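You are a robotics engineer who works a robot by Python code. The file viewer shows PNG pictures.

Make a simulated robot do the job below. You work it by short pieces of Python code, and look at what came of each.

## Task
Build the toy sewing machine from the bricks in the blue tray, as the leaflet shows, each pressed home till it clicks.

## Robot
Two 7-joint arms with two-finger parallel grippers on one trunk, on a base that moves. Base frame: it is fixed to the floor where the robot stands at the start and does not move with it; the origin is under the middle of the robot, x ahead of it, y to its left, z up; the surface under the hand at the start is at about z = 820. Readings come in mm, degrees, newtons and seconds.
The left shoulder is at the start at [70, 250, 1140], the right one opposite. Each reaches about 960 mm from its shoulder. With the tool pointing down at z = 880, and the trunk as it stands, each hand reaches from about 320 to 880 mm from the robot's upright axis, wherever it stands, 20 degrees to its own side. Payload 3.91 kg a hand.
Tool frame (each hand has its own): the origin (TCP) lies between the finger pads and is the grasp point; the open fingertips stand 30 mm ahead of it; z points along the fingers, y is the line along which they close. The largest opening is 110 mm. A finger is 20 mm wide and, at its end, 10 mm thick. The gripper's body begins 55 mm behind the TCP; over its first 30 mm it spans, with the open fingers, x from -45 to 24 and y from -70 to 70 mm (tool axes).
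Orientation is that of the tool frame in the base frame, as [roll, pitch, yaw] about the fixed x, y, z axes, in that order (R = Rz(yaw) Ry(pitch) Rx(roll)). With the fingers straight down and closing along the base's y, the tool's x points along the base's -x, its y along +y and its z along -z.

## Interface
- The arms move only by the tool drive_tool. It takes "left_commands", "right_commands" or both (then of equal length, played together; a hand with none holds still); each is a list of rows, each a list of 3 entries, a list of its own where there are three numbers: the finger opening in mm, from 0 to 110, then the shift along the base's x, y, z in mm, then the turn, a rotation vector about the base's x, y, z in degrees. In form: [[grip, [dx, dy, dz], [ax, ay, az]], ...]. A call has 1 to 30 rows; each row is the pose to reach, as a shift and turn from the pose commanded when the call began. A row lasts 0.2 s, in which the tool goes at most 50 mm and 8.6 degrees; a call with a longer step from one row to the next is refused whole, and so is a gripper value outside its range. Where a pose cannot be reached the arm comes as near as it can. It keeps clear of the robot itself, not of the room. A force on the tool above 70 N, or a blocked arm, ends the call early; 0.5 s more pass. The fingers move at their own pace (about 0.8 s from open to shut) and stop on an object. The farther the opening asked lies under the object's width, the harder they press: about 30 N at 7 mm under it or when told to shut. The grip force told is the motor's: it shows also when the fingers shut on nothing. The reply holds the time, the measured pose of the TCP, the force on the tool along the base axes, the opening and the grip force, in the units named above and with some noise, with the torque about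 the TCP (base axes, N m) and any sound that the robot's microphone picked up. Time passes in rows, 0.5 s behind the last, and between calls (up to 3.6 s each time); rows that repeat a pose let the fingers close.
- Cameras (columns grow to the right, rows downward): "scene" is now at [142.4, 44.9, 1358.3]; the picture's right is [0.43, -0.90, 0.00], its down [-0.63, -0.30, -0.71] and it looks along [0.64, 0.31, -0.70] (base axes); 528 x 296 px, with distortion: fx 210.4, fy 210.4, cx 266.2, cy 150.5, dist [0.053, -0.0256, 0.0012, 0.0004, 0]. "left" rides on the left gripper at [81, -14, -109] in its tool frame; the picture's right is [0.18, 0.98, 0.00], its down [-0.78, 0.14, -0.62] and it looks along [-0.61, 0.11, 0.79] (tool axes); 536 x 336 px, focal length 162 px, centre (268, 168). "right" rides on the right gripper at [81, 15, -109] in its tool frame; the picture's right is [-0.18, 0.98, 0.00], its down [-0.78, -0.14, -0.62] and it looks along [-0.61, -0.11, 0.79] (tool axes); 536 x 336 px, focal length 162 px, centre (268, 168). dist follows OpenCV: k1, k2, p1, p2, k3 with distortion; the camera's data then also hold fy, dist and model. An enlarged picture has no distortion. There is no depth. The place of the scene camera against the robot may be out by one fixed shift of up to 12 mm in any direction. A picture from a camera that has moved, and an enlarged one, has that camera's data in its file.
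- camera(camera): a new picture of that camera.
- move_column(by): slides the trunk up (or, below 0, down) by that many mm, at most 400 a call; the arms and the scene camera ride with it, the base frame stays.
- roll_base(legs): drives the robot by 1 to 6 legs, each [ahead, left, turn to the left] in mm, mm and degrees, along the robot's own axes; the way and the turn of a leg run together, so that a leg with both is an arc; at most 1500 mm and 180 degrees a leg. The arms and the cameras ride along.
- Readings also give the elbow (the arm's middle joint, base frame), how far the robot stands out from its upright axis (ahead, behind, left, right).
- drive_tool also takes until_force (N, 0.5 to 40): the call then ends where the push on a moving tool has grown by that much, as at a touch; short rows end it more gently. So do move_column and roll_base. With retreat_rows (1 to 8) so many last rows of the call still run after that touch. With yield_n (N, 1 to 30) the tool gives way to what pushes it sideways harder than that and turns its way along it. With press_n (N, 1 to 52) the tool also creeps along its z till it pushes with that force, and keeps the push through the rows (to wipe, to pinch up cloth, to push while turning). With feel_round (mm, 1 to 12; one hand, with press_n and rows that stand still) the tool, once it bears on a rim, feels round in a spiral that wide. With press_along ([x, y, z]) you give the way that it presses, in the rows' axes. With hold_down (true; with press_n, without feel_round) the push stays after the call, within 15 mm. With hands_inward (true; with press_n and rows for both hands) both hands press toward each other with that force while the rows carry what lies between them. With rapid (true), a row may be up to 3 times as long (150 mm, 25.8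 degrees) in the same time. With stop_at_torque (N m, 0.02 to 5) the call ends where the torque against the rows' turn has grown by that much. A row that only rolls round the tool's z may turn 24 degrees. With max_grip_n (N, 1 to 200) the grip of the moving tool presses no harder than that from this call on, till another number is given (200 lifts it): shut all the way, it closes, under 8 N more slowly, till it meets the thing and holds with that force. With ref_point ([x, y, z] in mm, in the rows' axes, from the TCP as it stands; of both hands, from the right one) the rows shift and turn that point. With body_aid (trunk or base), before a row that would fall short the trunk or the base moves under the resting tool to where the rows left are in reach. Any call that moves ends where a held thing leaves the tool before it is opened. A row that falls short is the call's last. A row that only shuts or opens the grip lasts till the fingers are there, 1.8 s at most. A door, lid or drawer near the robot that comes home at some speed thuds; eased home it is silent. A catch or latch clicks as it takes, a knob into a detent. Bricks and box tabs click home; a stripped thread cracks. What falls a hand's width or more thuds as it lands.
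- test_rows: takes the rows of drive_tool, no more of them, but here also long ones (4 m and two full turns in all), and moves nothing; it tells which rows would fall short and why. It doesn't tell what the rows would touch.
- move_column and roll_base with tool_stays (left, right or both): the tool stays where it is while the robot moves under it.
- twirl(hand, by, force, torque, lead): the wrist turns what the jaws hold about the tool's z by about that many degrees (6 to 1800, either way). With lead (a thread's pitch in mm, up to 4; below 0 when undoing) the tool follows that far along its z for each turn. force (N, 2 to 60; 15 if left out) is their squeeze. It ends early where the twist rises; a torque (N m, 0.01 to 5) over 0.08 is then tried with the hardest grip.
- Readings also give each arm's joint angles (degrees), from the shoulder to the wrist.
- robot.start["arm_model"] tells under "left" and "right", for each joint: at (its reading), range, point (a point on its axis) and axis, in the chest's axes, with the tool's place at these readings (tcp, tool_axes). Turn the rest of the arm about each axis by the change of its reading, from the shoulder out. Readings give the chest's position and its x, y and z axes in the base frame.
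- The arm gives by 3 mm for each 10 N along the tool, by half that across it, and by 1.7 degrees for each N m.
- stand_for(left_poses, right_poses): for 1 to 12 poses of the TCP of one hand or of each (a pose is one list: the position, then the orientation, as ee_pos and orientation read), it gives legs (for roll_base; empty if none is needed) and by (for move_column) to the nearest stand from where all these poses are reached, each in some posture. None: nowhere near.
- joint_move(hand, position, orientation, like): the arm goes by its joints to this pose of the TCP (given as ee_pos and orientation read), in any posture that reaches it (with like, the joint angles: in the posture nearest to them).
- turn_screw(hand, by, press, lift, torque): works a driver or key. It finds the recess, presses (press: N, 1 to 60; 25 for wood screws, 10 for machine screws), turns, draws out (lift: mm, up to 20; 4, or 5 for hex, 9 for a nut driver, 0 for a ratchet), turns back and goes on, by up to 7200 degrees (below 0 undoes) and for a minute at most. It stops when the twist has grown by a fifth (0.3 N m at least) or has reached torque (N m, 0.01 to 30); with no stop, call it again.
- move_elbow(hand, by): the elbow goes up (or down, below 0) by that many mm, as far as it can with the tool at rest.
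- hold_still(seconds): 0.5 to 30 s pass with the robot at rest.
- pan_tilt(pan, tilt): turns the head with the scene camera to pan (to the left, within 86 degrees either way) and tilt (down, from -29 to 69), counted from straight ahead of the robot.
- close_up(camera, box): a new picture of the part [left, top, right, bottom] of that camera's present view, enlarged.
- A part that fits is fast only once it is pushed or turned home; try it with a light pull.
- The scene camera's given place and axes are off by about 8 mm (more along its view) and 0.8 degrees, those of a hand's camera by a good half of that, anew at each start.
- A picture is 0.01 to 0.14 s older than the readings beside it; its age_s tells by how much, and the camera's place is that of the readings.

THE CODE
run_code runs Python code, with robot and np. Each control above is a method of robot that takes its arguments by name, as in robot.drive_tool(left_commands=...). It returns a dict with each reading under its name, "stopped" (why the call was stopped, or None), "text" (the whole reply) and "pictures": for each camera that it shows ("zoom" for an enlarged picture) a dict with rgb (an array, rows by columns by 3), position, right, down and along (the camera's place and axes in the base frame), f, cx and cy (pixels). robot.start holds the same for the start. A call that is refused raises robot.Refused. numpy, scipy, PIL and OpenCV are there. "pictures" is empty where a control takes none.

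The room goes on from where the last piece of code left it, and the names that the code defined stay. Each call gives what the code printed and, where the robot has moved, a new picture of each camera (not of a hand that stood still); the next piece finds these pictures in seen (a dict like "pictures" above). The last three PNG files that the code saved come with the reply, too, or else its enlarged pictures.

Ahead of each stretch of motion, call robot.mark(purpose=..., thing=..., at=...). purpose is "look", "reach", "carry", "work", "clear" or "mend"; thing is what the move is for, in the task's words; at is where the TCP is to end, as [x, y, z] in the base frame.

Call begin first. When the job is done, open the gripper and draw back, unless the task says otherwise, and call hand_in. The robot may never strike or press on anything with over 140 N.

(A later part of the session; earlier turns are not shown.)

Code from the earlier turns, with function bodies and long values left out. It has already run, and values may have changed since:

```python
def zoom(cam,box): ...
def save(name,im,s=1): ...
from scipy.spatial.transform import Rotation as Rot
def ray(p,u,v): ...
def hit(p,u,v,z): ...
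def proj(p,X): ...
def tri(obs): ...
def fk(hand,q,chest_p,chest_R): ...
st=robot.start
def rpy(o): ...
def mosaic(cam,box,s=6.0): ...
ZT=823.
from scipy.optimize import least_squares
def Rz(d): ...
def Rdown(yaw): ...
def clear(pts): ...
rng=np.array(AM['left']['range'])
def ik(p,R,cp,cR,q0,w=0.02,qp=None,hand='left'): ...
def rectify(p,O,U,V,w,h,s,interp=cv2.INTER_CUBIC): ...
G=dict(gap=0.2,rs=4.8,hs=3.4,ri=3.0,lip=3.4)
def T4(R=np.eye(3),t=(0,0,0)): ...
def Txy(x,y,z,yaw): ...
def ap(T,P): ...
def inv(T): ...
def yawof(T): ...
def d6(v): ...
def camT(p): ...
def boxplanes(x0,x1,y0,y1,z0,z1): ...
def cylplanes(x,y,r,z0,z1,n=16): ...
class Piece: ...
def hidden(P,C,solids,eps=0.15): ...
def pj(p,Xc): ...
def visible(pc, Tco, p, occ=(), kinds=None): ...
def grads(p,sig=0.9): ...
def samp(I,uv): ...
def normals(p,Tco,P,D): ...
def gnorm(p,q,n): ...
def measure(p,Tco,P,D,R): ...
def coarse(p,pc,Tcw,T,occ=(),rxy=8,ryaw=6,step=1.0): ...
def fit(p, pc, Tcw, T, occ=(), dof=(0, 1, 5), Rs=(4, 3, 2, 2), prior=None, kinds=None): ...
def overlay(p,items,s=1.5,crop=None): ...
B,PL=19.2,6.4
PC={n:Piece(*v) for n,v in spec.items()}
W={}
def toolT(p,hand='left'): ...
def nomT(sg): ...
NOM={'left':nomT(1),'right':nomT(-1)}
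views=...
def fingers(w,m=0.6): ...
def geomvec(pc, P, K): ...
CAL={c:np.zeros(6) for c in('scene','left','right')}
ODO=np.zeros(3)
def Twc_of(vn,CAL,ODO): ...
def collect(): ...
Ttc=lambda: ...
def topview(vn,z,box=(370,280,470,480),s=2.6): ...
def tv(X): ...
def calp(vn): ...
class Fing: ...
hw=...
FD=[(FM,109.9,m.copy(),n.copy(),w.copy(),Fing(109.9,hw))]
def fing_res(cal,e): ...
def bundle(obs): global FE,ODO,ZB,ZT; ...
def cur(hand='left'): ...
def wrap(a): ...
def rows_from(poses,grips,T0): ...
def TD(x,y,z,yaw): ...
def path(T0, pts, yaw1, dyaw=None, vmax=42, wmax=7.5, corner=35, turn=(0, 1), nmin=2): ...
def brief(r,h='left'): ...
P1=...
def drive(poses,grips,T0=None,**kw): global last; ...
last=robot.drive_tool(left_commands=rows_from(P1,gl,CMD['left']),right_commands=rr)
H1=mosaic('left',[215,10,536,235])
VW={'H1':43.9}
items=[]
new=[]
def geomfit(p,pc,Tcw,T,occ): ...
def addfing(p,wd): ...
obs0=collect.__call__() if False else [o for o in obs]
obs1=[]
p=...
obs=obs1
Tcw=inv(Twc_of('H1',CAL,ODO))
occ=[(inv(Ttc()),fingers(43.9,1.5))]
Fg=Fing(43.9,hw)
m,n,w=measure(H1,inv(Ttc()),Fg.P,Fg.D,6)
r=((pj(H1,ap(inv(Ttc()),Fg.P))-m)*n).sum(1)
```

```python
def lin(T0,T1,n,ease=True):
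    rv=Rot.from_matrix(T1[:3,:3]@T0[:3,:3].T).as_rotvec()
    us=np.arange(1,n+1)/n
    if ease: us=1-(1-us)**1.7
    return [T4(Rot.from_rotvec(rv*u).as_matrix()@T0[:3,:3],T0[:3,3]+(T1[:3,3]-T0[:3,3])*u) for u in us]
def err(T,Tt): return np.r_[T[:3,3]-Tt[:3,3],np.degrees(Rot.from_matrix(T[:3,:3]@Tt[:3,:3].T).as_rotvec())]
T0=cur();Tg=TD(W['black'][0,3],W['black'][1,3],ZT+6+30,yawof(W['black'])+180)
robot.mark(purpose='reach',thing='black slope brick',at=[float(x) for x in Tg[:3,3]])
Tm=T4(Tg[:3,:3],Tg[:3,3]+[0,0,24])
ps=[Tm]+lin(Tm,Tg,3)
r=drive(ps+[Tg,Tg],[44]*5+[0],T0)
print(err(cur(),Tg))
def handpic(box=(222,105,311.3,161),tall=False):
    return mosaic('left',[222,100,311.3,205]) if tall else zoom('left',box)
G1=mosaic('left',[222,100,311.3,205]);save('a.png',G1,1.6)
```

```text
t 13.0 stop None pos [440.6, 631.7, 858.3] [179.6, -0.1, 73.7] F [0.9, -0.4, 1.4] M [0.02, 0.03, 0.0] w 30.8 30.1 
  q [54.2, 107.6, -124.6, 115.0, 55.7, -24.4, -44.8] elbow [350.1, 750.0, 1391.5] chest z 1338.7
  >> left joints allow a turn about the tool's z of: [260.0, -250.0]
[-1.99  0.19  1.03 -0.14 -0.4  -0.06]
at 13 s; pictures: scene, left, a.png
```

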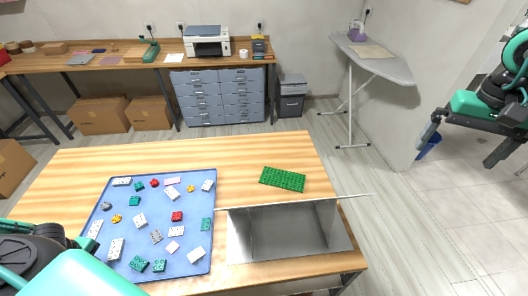

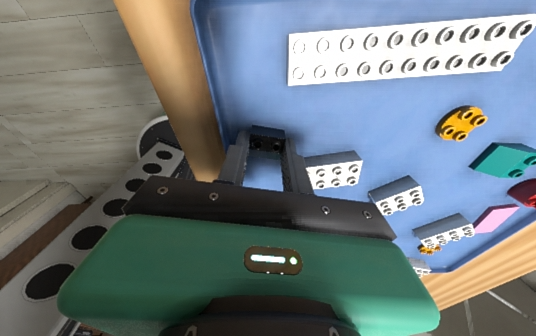

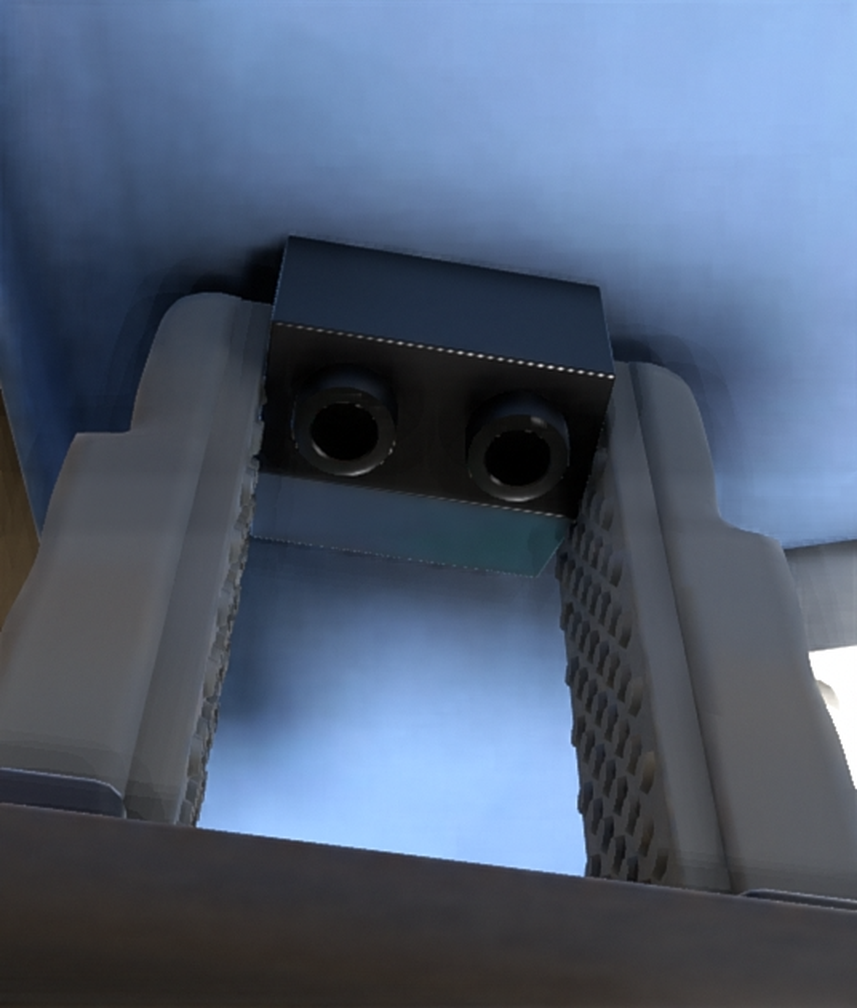

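```python
print(toolT(seen['left'])[:3,3],cur()[:3,3],toolT(G1)[:3,3],G1['spread'],last['pictures'].keys())
if 'left' in last['pictures']: print(toolT(last['pictures']['left'])[:3,3])
Tt=cur();print(Rot.from_matrix(Tt[:3,:3]).as_euler('xyz',degrees=True))
cp=np.array(last['chest position']);cR=np.array(last['chest axes']).T
print(fk('left',last['left_joint angles'],cp,cR)[0])
G1w=mosaic('left',[215,10,536,235])
Tcw=inv(camT(G1w)@d6(CAL['left']));occ=[(inv(Ttc()),fingers(30.8,.3))]
for n in('black','w210','yelA','w23A','w24C'):
    T,sc=coarse(G1w,PC[n],Tcw,W[n],occ,rxy=4,ryaw=1.5,step=.4)
    T,d=fit(G1w,PC[n],Tcw,T,occ,dof=(0,1,2,5),Rs=(5,4,3,2));print(n,T[:3,3]-W[n][:3,3],round(wrap(yawof(T)-yawof(W[n])),2),round(d['q'],2))
    if n=='black':
        T,d=fit(G1w,PC[n],Tcw,T,occ,dof=range(6),Rs=(4,3,2));Th=inv(toolT(G1w))@T;print(Th[:3,3],Rot.from_matrix(Th[:3,:3]).as_euler('xyz',degrees=True),d['q'])
```

```text
[437.54 631.5  858.35] [437.54 631.5  858.35] [437.54 631.5  858.35] [0. 0. 0.] dict_keys([])
[179.57   0.03  73.83]
[438.27 633.35 861.28]
black [-2.16 -1.13  0.48] 0.38 0.62
[-1.3  -0.2  36.12] [179.24   0.63 179.79] 0.7867298578199052
w210 [-3.2  -0.61  0.3 ] 0.01 0.78
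yelA [-2.63 -0.8  -0.15] 0.05 0.8
w23A [-2.91 -0.81  0.48] 0.4 0.74
w24C [-3.17 -0.51  0.75] 0.26 0.75
at 13 s; pictures: 142_zoom.png, 143_zoom.png, 144_zoom.png
```

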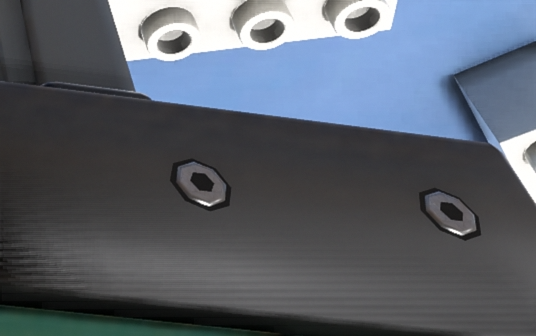

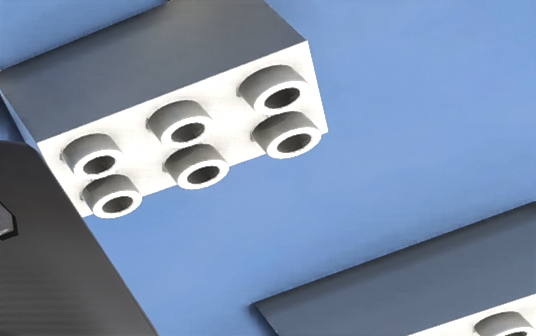

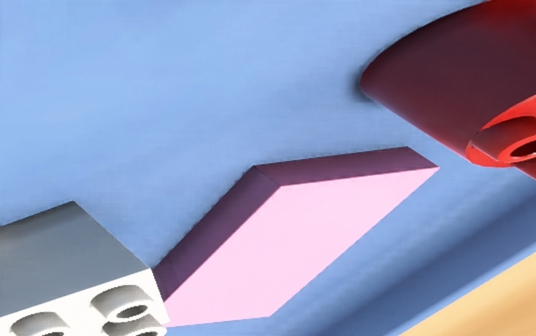

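```python
def simarm(q,poses,cp,cR,sub=4):
    q=np.array(q,float);out=[]
    p0,R0_,_,_=fk('left',q,cp,cR);Tp=T4(R0_,p0)
    for Tn in poses:
        for T in lin(Tp,Tn,sub,False):
            for it in range(2):
                p,R,pts,ax=fk('left',q,cp,cR)
                J=np.vstack([np.cross(ax,p-pts).T,ax.T*200]);e=np.r_[T[:3,3]-p,Rot.from_matrix(T[:3,:3]@R.T).as_rotvec()*200]
                q=np.clip(q+np.degrees(J.T@np.linalg.solve(J@J.T+25*np.eye(6),e)),rng[:,0],rng[:,1])
        Tp=Tn;pts=fk('left',q,cp,cR)[2];out.append((q.copy(),pts[3],clear(pts)))
    return out
o=simarm(st['left_joint angles'],P1,cp,cR);print('check',o[-1])
def slot(col,row,lev,yaw=0): return Txy((col-5.5)*16,(row-2.5)*16,PL*(1+lev),yaw)
SL=dict(black=slot(9.5,.5,0,-90),pink24=slot(3.5,.5,0))
def readT(r): return T4(rpy(r['left_orientation']),r['left_ee_pos'])
HOLD=Th.copy();HOLD[:3,:3]=rpy([180,0,180]);HOLD[:3,3]=[-1.3,-.1,36.4]
Tt=W['base']@SL['black']@inv(HOLD);print(Tt[:3,3],yawof(Tt))
T0=readT(last);hv=Tt[:3,3]+[0,0,4.4+10]
P2=path(T0,[T0[:3,3]+[0,0,85],[680,250,950],hv+[0,0,50],hv],yawof(Tt),turn=(.08,.85),corner=60)
print(len(P2),robot.test_rows(left_commands=rows_from(P2,[0]*len(P2),T0))['text'])
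for T,o in zip(P2,simarm(last['left_joint angles'],P2,cp,cR)): print(T[:3,3],o[0].round(0),o[1].round(0),round(o[2]))
```

```text
check (array([  50.87,  111.85, -117.9 ,  118.58,   62.52,  -27.68,  -51.04]), array([ 330.79,  753.99, 1415.76]), np.float64(367.9544691587971))
[754.1   42.6  862.14] 154.4873919366012
21 every row is in reach
[440.6  631.7  875.16] [  53.  109. -122.  116.   59.  -26.  -48.] [ 342.  753. 1402.] 368
[440.75 631.45 905.13] [  51.  114. -117.  120.   64.  -28.  -53.] [ 321.  756. 1424.] 368
[452.15 613.29 936.75] [  51.  117. -111.  123.   68.  -34.  -53.] [ 306.  757. 1436.] 364
[473.01 580.02 944.21] [  53.  114. -108.  125.   68.  -40.  -44.] [ 318.  757. 1421.] 334
[494.43 545.88 944.81] [  56.  110. -105.  125.   68.  -45.  -34.] [ 340.  753. 1401.] 304
[515.84 511.74 945.41] [  58.  105. -103.  124.   68.  -49.  -25.] [ 366.  746. 1381.] 277
[537.25 477.59 946.01] [  60.  100. -101.  123.   69.  -53.  -17.] [ 393.  734. 1362.] 253
[558.67 443.45 946.6 ] [  62.   95. -100.  121.   70.  -57.   -9.] [ 420.  718. 1344.] 234
[580.08 409.31 947.2 ] [ 63.  90. -98. 118.  71. -60.  -1.] [ 447.  699. 1327.] 220
[601.49 375.17 947.8 ] [ 65.  84. -97. 115.  73. -63.   6.] [ 473.  676. 1312.] 212
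[622.91 341.03 948.4 ] [ 66.  79. -95. 111.  74. -65.  12.] [ 497.  650. 1299.] 211
[644.32 306.89 949.  ] [ 67.  74. -94. 107.  75. -67.  18.] [ 518.  622. 1287.] 217
[664.88 272.23 949.04] [ 68.  68. -93. 102.  76. -69.  23.] [ 537.  592. 1277.] 229
[682.88 236.22 947.45] [ 69.  63. -92.  97.  77. -70.  29.] [ 554.  559. 1267.] 238
[698.14 199.07 944.21] [ 69.  57. -92.  91.  78. -71.  34.] [ 567.  524. 1257.] 243
[711.68 161.34 939.97] [ 70.  52. -91.  85.  78. -72.  39.] [ 577.  486. 1247.] 244
[725.16 123.6  935.7 ] [ 70.  46. -90.  78.  79. -73.  43.] [ 584.  447. 1239.] 242
[738.63  85.91 931.02] [ 70.  40. -90.  71.  80. -73.  42.] [ 586.  405. 1232.] 234
[751.21  50.7  917.76] [ 70.  33. -90.  61.  80. -73.  39.] [ 584.  361. 1222.] 209
[754.1  42.6 892.4] [ 68.  30. -90.  56.  80. -71.  37.] [ 578.  343. 1208.] 192
[754.1   42.6  876.54] [ 67.  29. -90.  54.  80. -69.  36.] [ 574.  338. 1200.] 184
at 13 s; pictures: scene
```

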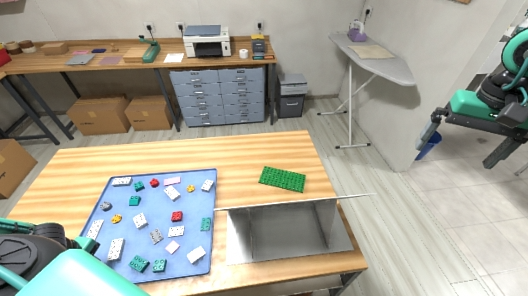

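```python
robot.mark(purpose='carry',thing='black slope brick',at=[float(x) for x in Tt[:3,3]])
P2=path(T0,[T0[:3,3]+[0,0,65],[680,250,925],hv+[0,0,45],hv],yawof(Tt),turn=(.08,.85),corner=60)
r=drive(P2,0,T0)
print(err(readT(r),P2[-1]),err(cur(),P2[-1]))
V1=mosaic('left',[130,20,400,200]);save('a.png',V1)
```

```text
t 17.4 stop None pos [754.4, 44.7, 875.4] [-179.7, 0.0, 154.5] F [-0.7, 0.0, 0.4] M [-0.05, 0.01, -0.01] w 30.7 29.4 
  q [67.8, 30.3, -91.8, 55.9, 81.2, -68.3, 37.2] elbow [577.6, 343.6, 1208.4] chest z 1340.7
  >> left joints allow a turn about the tool's z of: [200.0, -130.0]
[ 0.3   2.1  -1.14 -0.27  0.13  0.01] [-0.22  1.67 -2.86 -0.24  0.22  0.17]
at 17 s; pictures: scene, left, a.png
```

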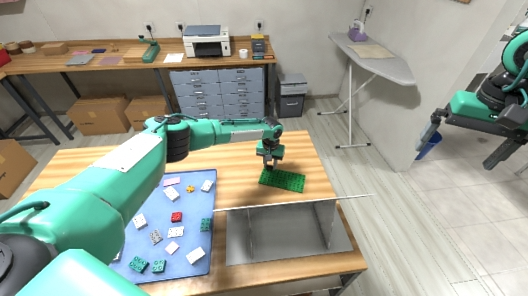

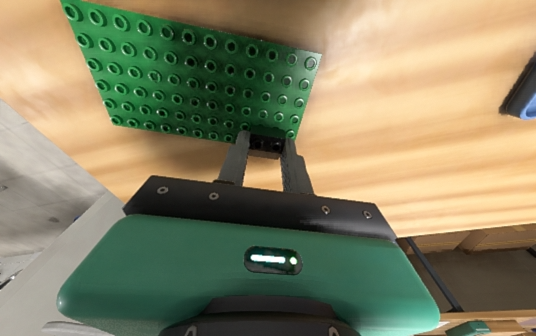

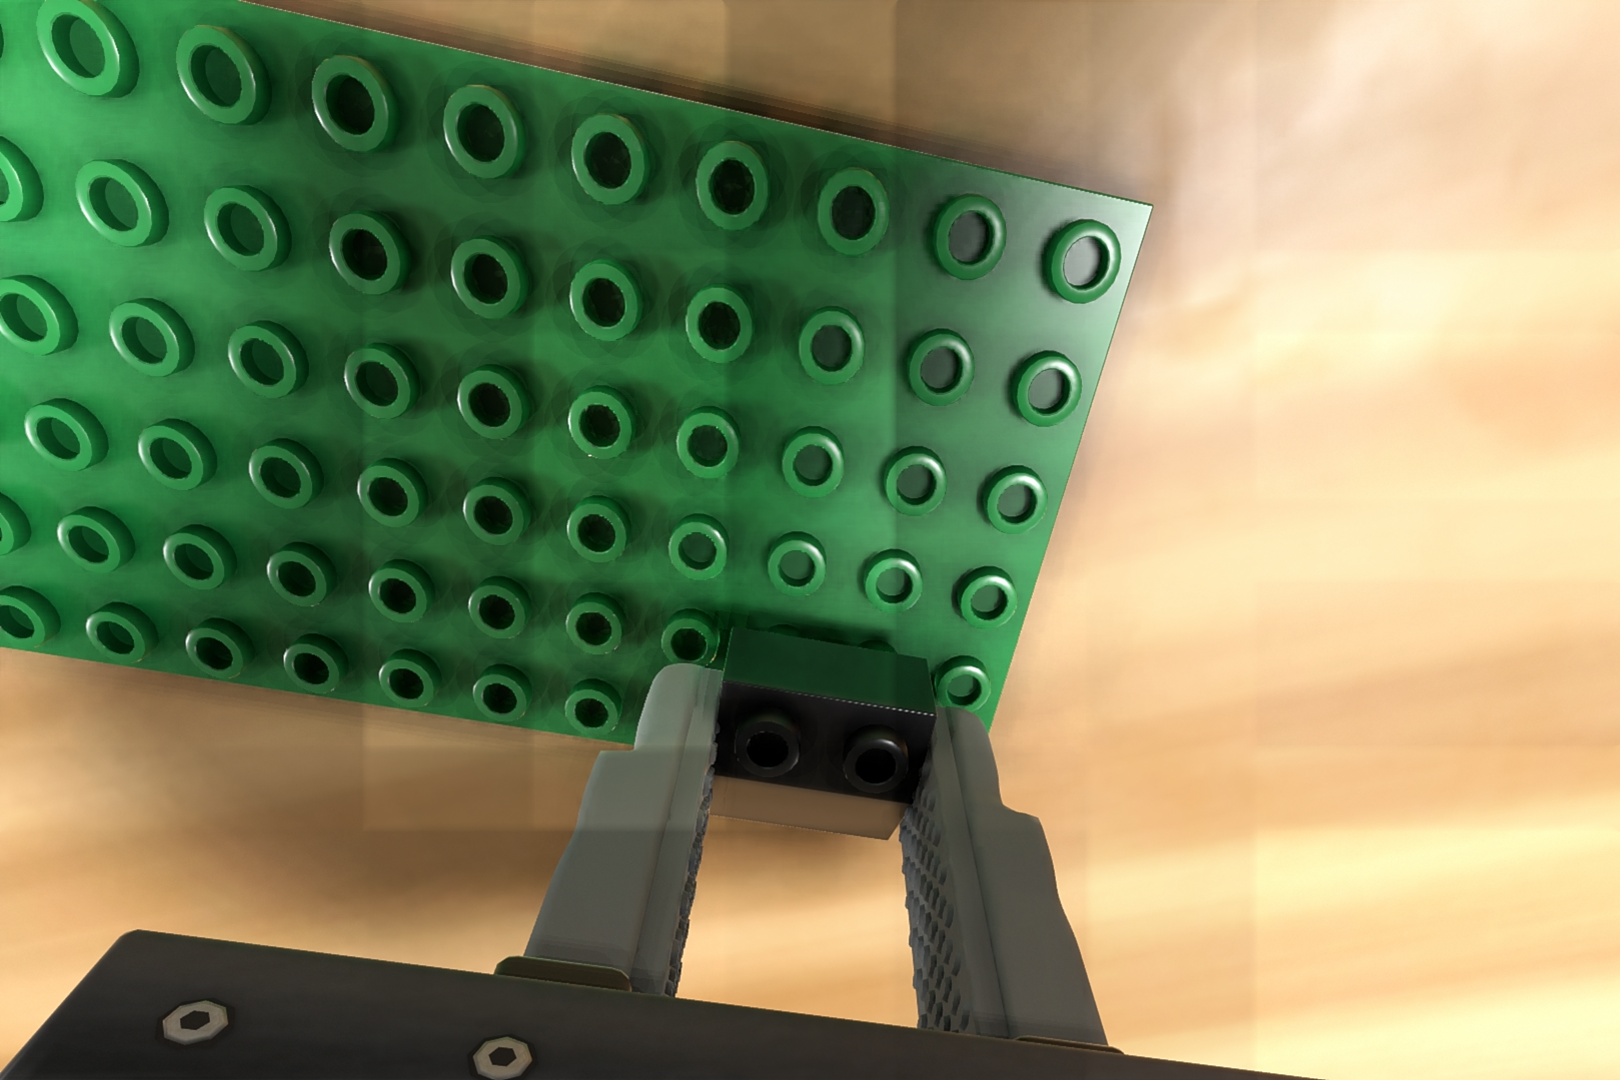

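```python
def fit6(p,pc,Tco,occ,Rs=(6,4,3,2),prior=None,dof=range(6),kinds=None):
    return fit(p,pc,np.eye(4),Tco,occ,dof=dof,Rs=Rs,prior=prior,kinds=kinds)
Tw=readT(last);Tcw=inv(Tw@Ttc());Tct=inv(Ttc())
occ=[(Tct,fingers(30.7,.6)),(Tct@HOLD,PC['black'].solids)]
Tb,sc=coarse(V1,PC['base'],Tcw,W['base'],occ,rxy=4,ryaw=1,step=.4)
Tcb,d=fit6(V1,PC['base'],Tcw@Tb,occ,Rs=(10,8,6,4,3,2))
Tb=inv(Tcw)@Tcb;print('base',err(Tb,W['base']),d['q'],[(k,round(np.median(d['r'][d['K']==k]),2)) for k in np.unique(d['K'])])
print(geomfit(V1,PC['base'],np.eye(4),Tcb,occ))
Tch,dh=fit6(V1,PC['black'],Tct@HOLD,[(Tct,fingers(30.7,0))],Rs=(5,4,3,2))
Th=Ttc()@Tch;print('hold',err(Th,HOLD),dh['q'])
print('piece in slot frame',err(inv(Tcb@SL['black'])@Tch,np.eye(4)))
save('a.png',overlay(V1,[(Tcb,d['P'],(255,0,0)),(Tch,dh['P'],(255,255,0))],1.))
save('b.png',overlay(V1,[(Tch,dh['P'],(255,255,0))],4,crop=100))
```

```text
base [ 1.26  2.62  0.43 -0.1  -0.22  0.07] 0.8818249813014211 [(np.int64(0), np.float64(-0.09)), (np.int64(1), np.float64(-0.06)), (np.int64(2), np.float64(0.5)), (np.int64(3), np.float64(0.12)), (np.int64(4), np.float64(-0.14)), (np.int64(5), np.float64(0.02))]
[-0.01 -0.01  0.04  0.01 -0.01 -0.06  0.03 -0.02]
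hold [ 0.19 -0.06 -0.51  0.38 -0.36 -0.04] 0.7783018867924528
piece in slot frame [-0.68 -1.17 13.2  -0.68 -0.12 -0.01]
at 17 s; pictures: a.png, b.png
```

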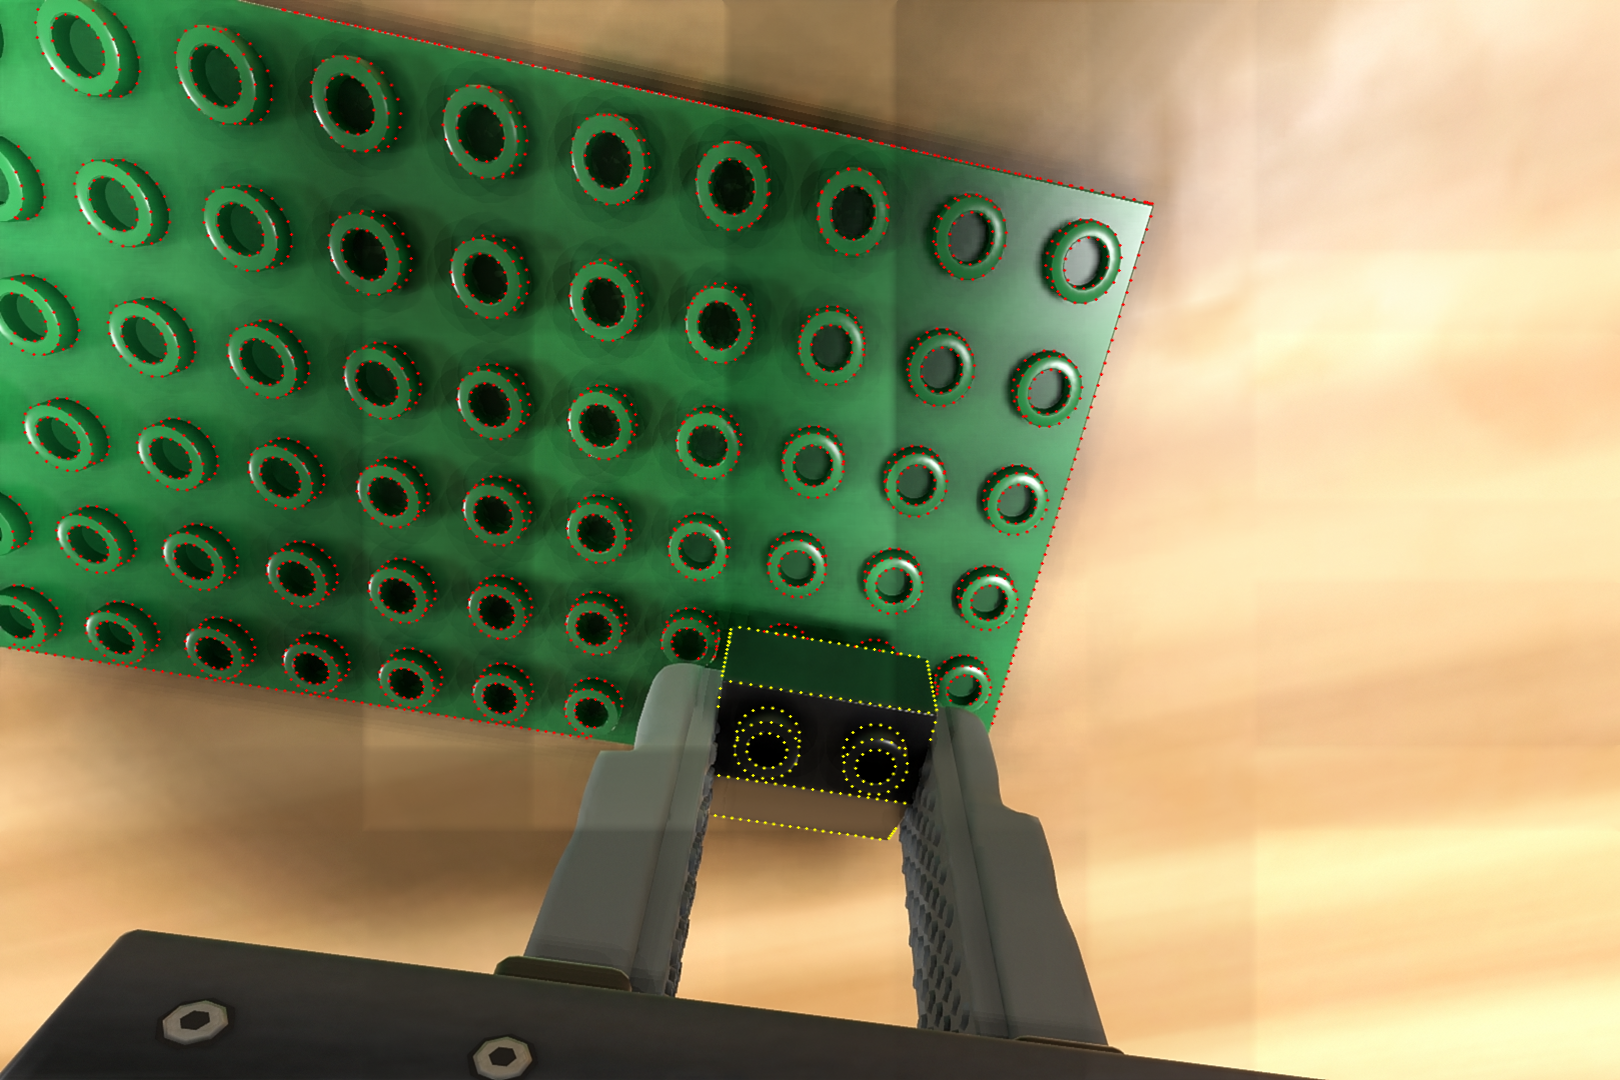

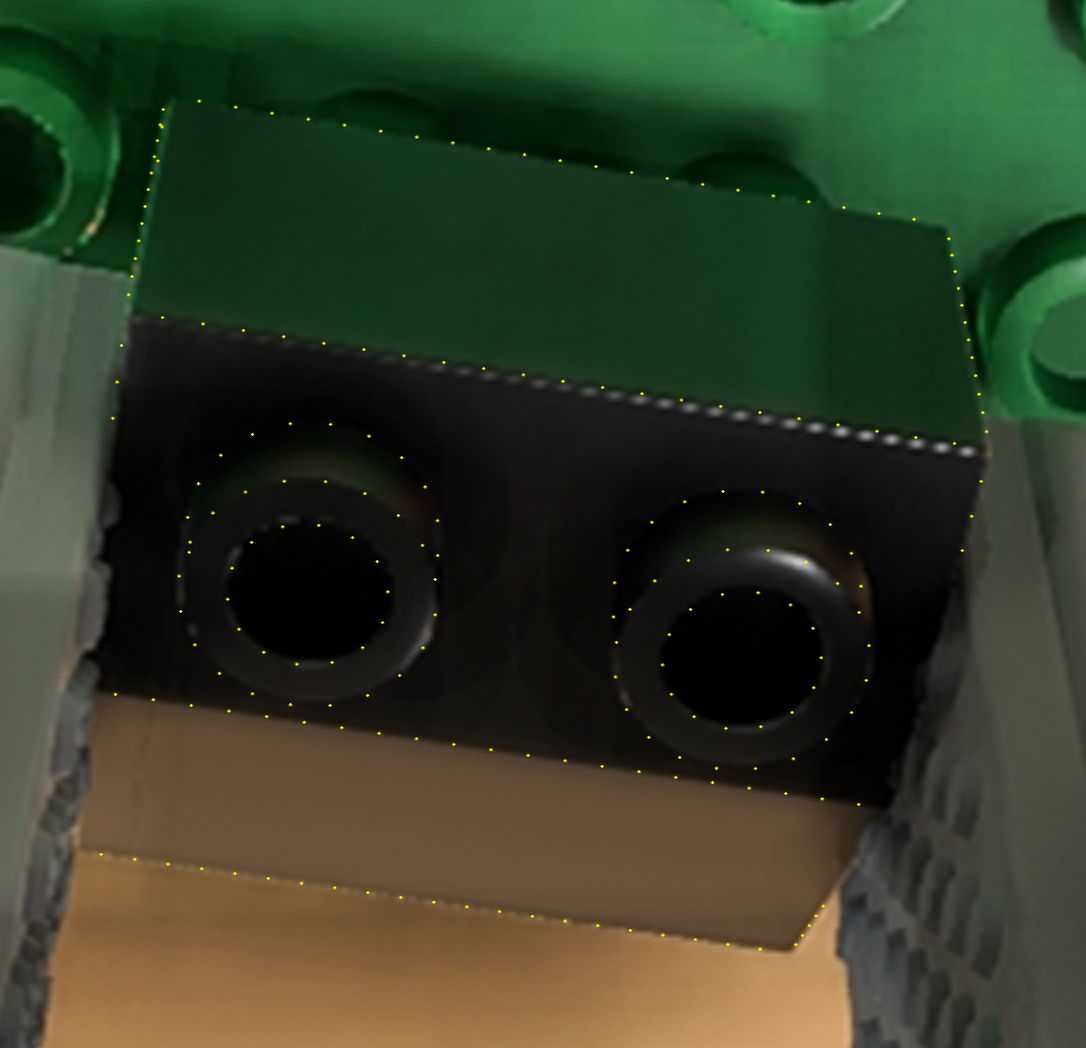

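```python
PLACED=[]
def assess(name,p,wd,show=True,dofh=range(6),priorh=None,coarse_=True):
    # baseplate (with what is built) and held piece, both in the camera frame of one picture
    global HOLD
    Tw=readT(last);Tcw=inv(Tw@Ttc());Tct=inv(Ttc());fo=(Tct,fingers(wd,.6))
    Tb=W['base']
    def occs(Tcb): return [fo]+([(Tct@HOLD,PC[name].solids)] if name else [])+[(Tcb@SL[n],PC[n].solids) for n in PLACED]
    if coarse_: Tb,sc=coarse(p,PC['base'],Tcw,Tb,occs(Tcw@Tb),rxy=3,ryaw=.5,step=.4)
    Tcb,d=fit6(p,PC['base'],Tcw@Tb,occs(Tcw@Tb),Rs=(10,8,6,4,3,2))
    print('base vs map',err(inv(Tcw)@Tcb,W['base']),'q',round(d['q'],2),len(d['P']))
    items=[(Tcb,d['P'],(255,0,0))];Tch=None
    if name:
        Tch,dh=fit6(p,PC[name],Tct@HOLD,[(Tct,fingers(wd,0))],Rs=(6,5,4,3,2),dof=dofh,prior=priorh)
        print('hold change',err(Ttc()@Tch,HOLD),'q',round(dh['q'],2),'hold',(Ttc()@Tch)[:3,3]);items.append((Tch,dh['P'],(255,255,0)))
        print('piece in slot frame',err(inv(Tcb@SL[name])@Tch,np.eye(4)))
    if show: save('a.png',overlay(p,items,1.))
    return Tcb,Tch
def aim(name,Tcb,Tch,dz,ktilt=.6):
    # tool pose (in the frame of the last reading) that puts the piece dz over its seat
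    Tw=readT(last);Twc=Tw@Ttc();Ts=Twc@Tcb@SL[name]@T4(t=(0,0,dz));Tp=Twc@Tch
    rv=Rot.from_matrix(Ts[:3,:3]@Tp[:3,:3].T).as_rotvec();rv[:2]*=ktilt
    Tn=T4(Rot.from_rotvec(rv).as_matrix()@Tp[:3,:3],Ts[:3,3])
    return Tw,Tn@inv(Tp)@Tw
W['base']=Txy(*Tb[:3,3],yawof(Tb))
Tw,Ta=aim('black',Tcb,Tch,5.9);print(err(Ta,Tw))
r=drive(lin(Tw,Ta,3),0,Tw);print(err(readT(r),Ta),err(cur(),Ta))
V2=mosaic('left',[130,20,400,200]);Tcb,Tch=assess('black',V2,30.7)
```

```text
[ 1.07  0.5  -7.3   0.4  -0.11  0.02]
t 18.5 stop None pos [755.3, 44.8, 869.2] [179.9, -0.3, 154.5] F [-0.4, 0.4, 0.1] M [-0.04, -0.01, 0.05] w 30.7 29.5 
  q [67.5, 29.8, -92.0, 54.8, 81.0, -68.3, 36.9] elbow [575.8, 340.0, 1205.4] chest z 1340.7
  >> left joints allow a turn about the tool's z of: [200.0, -130.0]
[-0.17 -0.4   1.1   0.09  0.21 -0.02] [-1.82  0.47 -0.2   0.12  0.06  0.13]
base vs map [ 0.4  -0.59 -0.57 -0.13 -0.06  0.02] q 0.88 2549
hold change [ 0.14 -0.09 -0.5   0.52 -0.48 -0.02] q 0.73 hold [-1.16 -0.19 35.9 ]
piece in slot frame [-0.69 -0.14  7.73 -0.33 -0.07 -0.06]
at 19 s; pictures: scene, left, a.png
```

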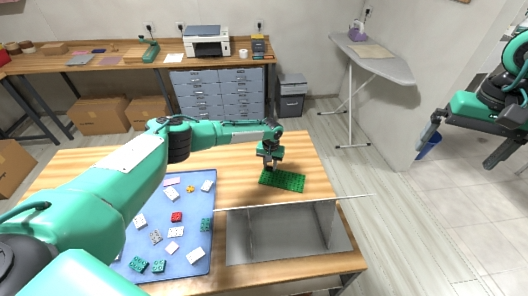

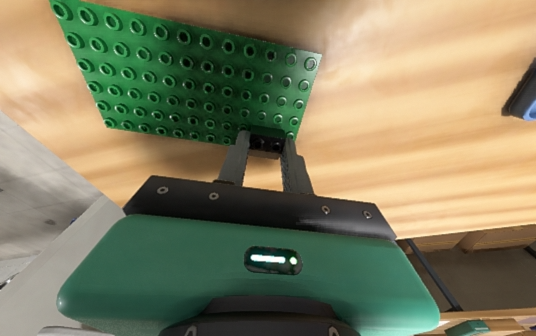

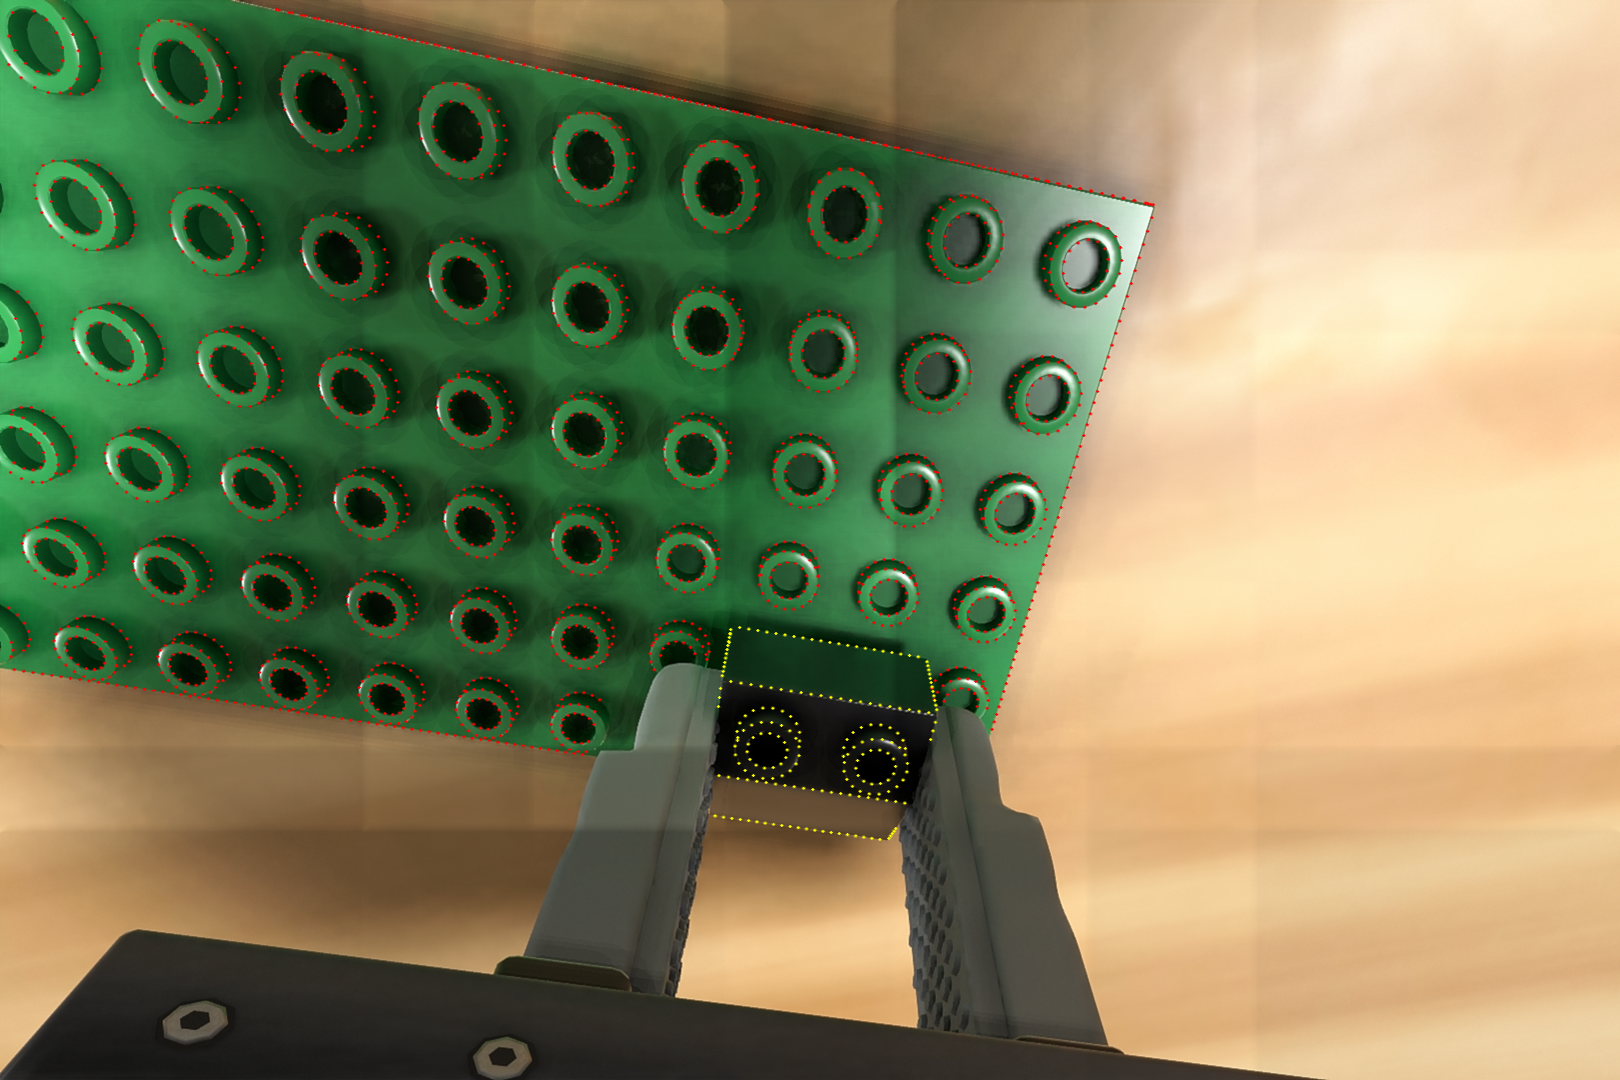

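```python
Tw,Ta=aim('black',Tcb,Tch,6.2,ktilt=.5);print(err(Ta,Tw))
ps=[Ta]+[T4(t=(0,0,-1.2*k))@Ta for k in range(1,7)]
r=drive(ps,0,Tw,until_force=4)
V3=mosaic('left',[130,20,400,200]);Tcb,Tch=assess('black',V3,30.7,show=False)
save('a.png',V3['rgb'][450:950,500:1150],2)
```

```text
[ 0.66 -0.28 -1.52  0.16 -0.04  0.06]
t 20.4 stop stopped in row 7 (left hand): the force on the tool changed by as much as was asked; the commanded pose now lies on the row's line, as far along as the tool got pos [755.6, 44.2, 864.6] [179.9, -0.3, 154.5] F [0.3, -0.4, 0.9] M [-0.02, -0.02, 0.0] w 30.7 29.9 
  q [67.1, 29.4, -91.8, 54.1, 80.8, -68.0, 36.5] elbow [576.4, 339.3, 1200.1] chest z 1340.6
  >> left joints allow a turn about the tool's z of: [200.0, -140.0]
  >> stopped in row 7 (left hand): the force on the tool changed by as much as was asked; the commanded pose now lies on the row's line, as far along as the tool got
base vs map [-0.07 -0.84 -0.71 -0.17 -0.05  0.11] q 0.87 2493
hold change [-0.   -0.08 -0.32  0.52 -0.58 -0.04] q 0.78 hold [-1.3  -0.18 36.08]
piece in slot frame [ 0.39 -0.17  3.12 -0.3  -0.16 -0.12]
at 20 s; pictures: scene, left, a.png
```

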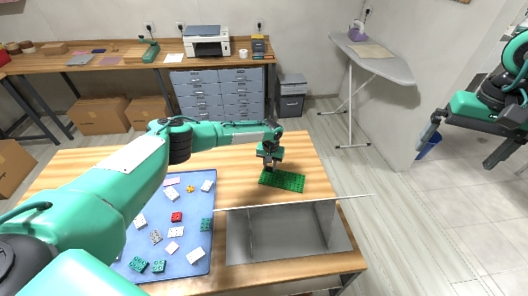

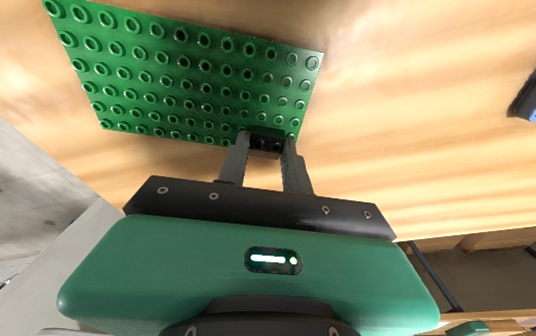

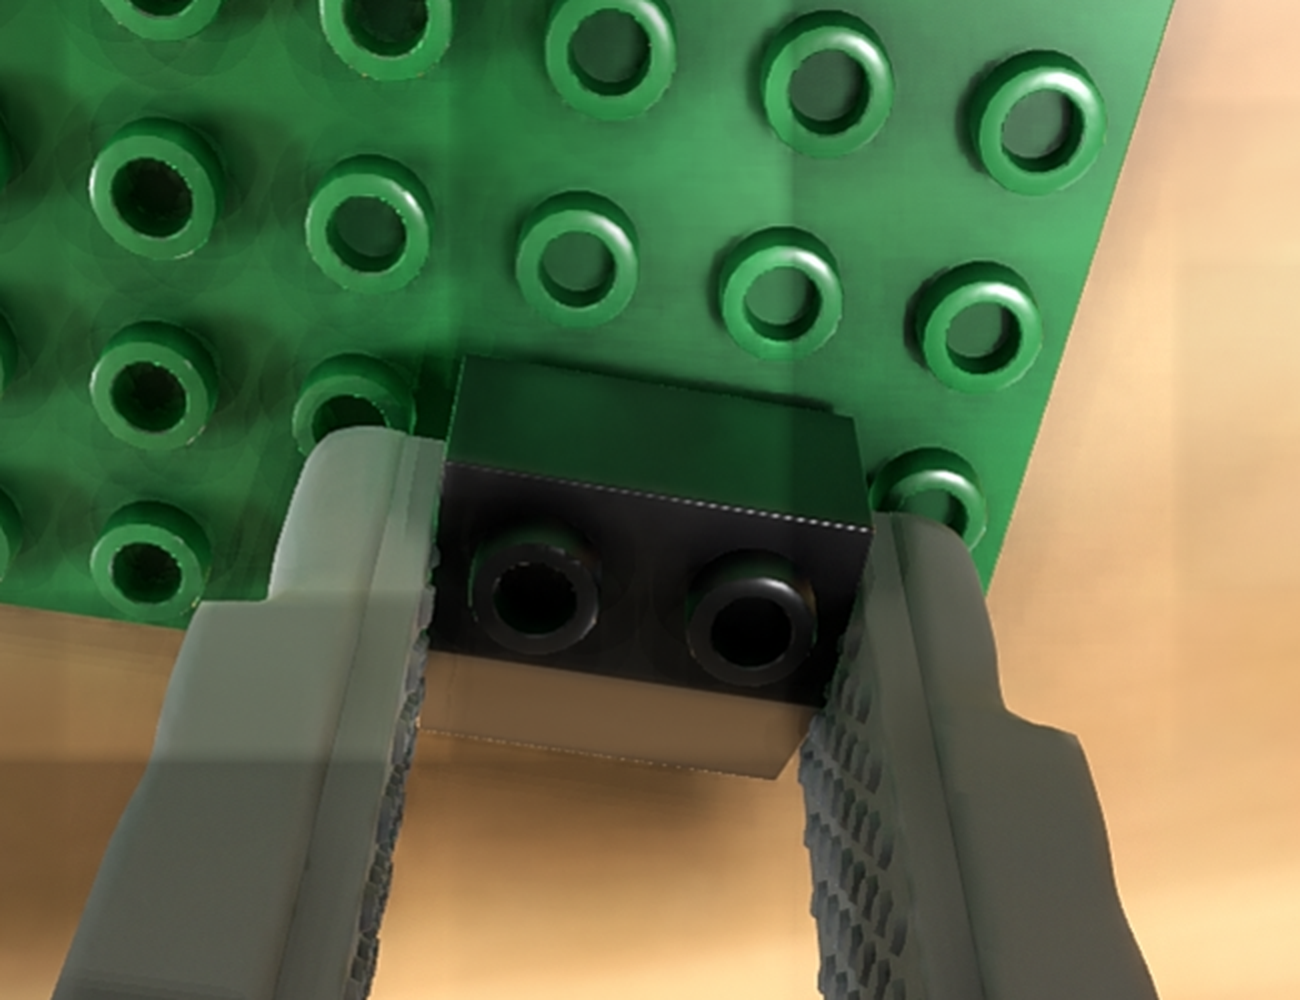

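```python
robot.mark(purpose='work',thing='black slope brick (press home)',at=[755.6,44.2,861.5])
still=lambda n,g=0:[[float(g),[0.,0.,0.],[0.,0.,0.]]]*n
last=robot.drive_tool(left_commands=still(5),press_n=28);print(last['text'])
V4=mosaic('left',[130,20,400,200]);Tcb,Tch=assess('black',V4,30.7,show=False)
save('a.png',V4['rgb'][450:950,500:1150],2)
```

```text
t: 21.8
left_ee_pos: [755.5, 45.0, 861.5]
left_orientation: [180.0, -0.1, 154.6]
left_contact_force: [-1.7, 4.3, 29.1]
left_mean force: [-0.88, 2.6, 19.02]
left_wrist_torque: [0.02, 0.14, -0.06]
left_width: 30.7
left_gripper_force: 29.6
left_joint angles: [66.5, 28.5, -91.3, 52.1, 80.8, -67.6, 35.4]
left_elbow: [571.3, 331.8, 1194.0]
right_ee_pos: [394.8, -267.8, 1257.2]
right_orientation: [-179.9, 0.0, 144.7]
right_contact_force: [-1.0, 0.3, 0.0]
right_mean force: [-0.41, -0.02, -0.14]
right_wrist_torque: [0.01, 0.01, 0.02]
right_width: 109.6
right_gripper_force: 0.0
right_joint angles: [94.3, 36.4, -80.1, 95.5, -85.4, 102.0, -120.1]
right_elbow: [52.7, -395.8, 1370.7]
left joints allow a turn about the tool's z of: [200.0, -140.0]
trunk travel left (down, up): [-776.0, 164.0]
robot x, y, heading: [-0.5, 217.0, -35.0]
stands out: [772.0, 290.0, 492.0, 550.0]
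chest position: [0.9, 217.1, 1341.9]
chest axes: [[0.8165, -0.5773, -0.0009], [0.5773, 0.8165, 0.0008], [0.0003, -0.0012, 1.0]]
head pan, tilt: [25.7, 44.4]
heard: click
base vs map [-0.03 -0.18 -0.55 -0.11 -0.    0.16] q 0.88 2436
hold change [-0.04 -0.07 -0.28  0.54 -0.61 -0.  ] q 0.79 hold [-1.34 -0.17 36.12]
piece in slot frame [ 0.4  -0.16 -0.16 -0.44 -0.46 -0.1 ]
at 22 s; pictures: scene, left, a.png
```

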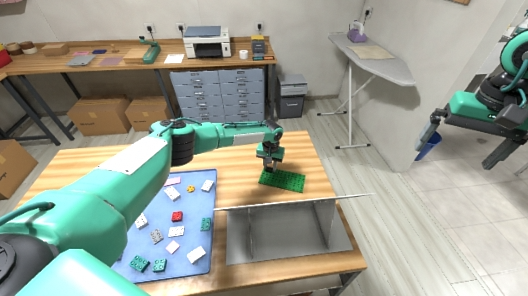

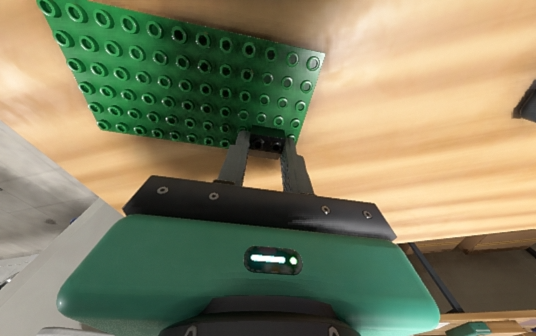

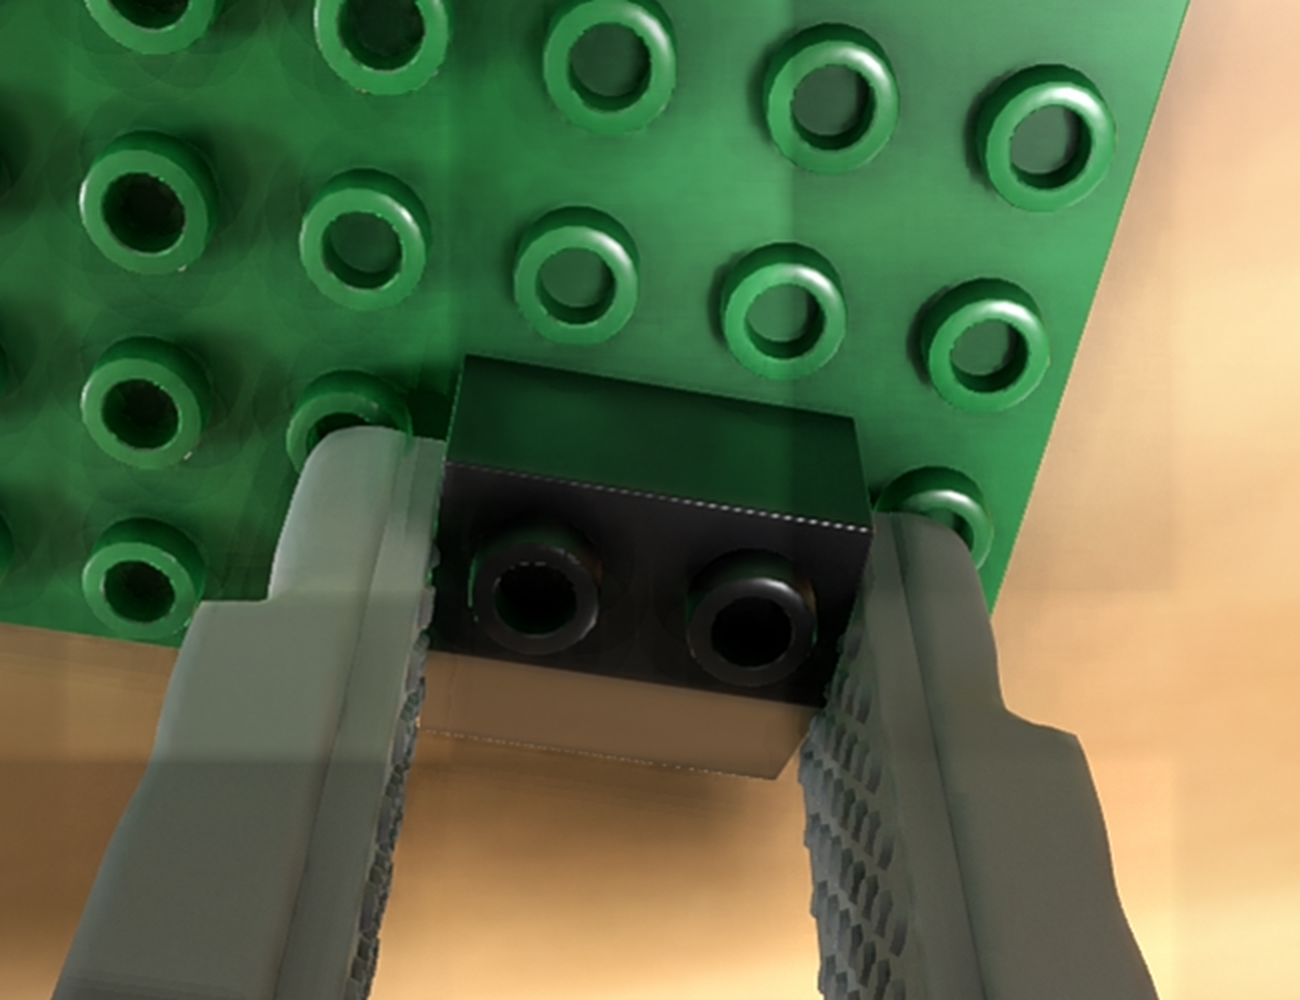

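```python
robot.mark(purpose='work',thing='black slope brick (light pull)',at=[755.5,45,862])
last=robot.drive_tool(left_commands=[[0.,[0.,0.,z],[0.,0.,0.]] for z in(4.,8.,9.8,9.8,9.8)]);brief(last);print(last['left_mean force'])
V5=mosaic('left',[130,20,400,200]);Tcb,Tch=assess('black',V5,30.7,show=False)
```

```text
t 22.8 stop None pos [755.6, 44.9, 861.6] [180.0, -0.1, 154.6] F [0.3, -0.6, 8.0] M [-0.06, -0.03, 0.02] w 30.7 29.5 
  q [66.5, 29.2, -91.2, 53.5, 80.4, -67.7, 36.1] elbow [573.1, 335.9, 1200.1] chest z 1340.8
  >> left joints allow a turn about the tool's z of: [200.0, -140.0]
[0.23, 0.51, 9.5]
base vs map [ 0.07 -0.29 -0.48 -0.11 -0.01  0.16] q 0.87 2438
hold change [-0.03 -0.07 -0.3   0.53 -0.62  0.  ] q 0.81 hold [-1.33 -0.17 36.1 ]
piece in slot frame [ 0.39 -0.16 -0.12 -0.44 -0.47 -0.11]
at 23 s; pictures: scene, 235_zoom.png, 236_zoom.png, 237_zoom.png
```

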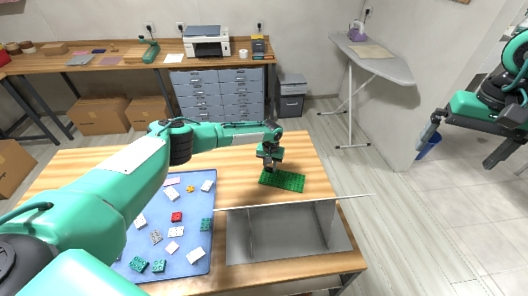

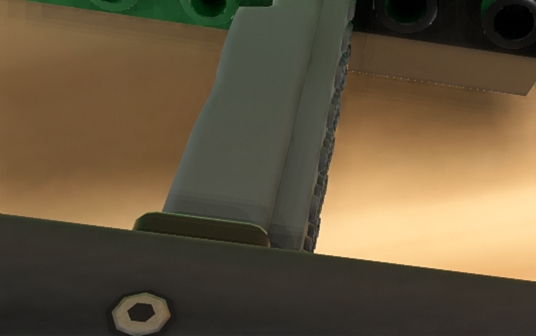

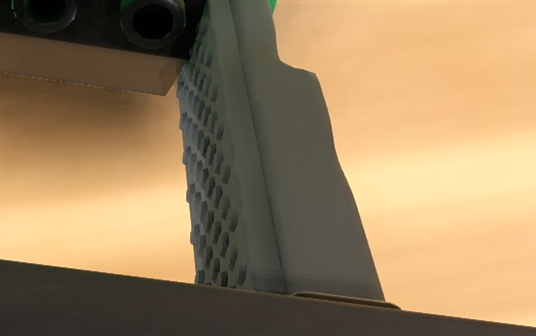

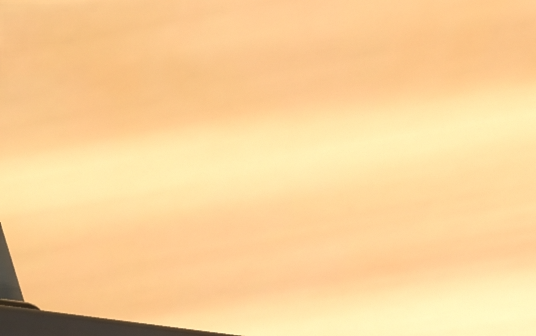

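```python
last=robot.drive_tool(left_commands=[[0.,[0.,0.,z],[0.,0.,0.]] for z in(3.,5.2,5.2)]);brief(last);print(last.get('left_mean force'))
V5=mosaic('left',[130,20,400,200]);Tcb,Tch=assess('black',V5,30.7,show=False);save('a.png',V5['rgb'][450:950,500:1150],1)
```

```text
t 23.8 stop None pos [756.6, 44.4, 861.2] [179.5, -0.4, 154.4] F [-0.3, -0.7, -0.2] M [-0.11, 0.01, 0.07] w 30.7 29.9 
  q [66.7, 29.2, -91.2, 53.5, 80.3, -68.3, 36.2] elbow [574.2, 338.2, 1196.2] chest z 1339.4
  >> left joints allow a turn about the tool's z of: [200.0, -140.0]
None
base vs map [ 0.88 -0.18 -1.18  0.38  0.08 -0.04] q 0.87 2436
hold change [-0.05 -0.05 -0.24  0.5  -0.6  -0.02] q 0.77 hold [-1.35 -0.15 36.16]
piece in slot frame [ 0.42 -0.14 -0.16 -0.31 -0.43 -0.1 ]
at 24 s; pictures: scene, a.png
```

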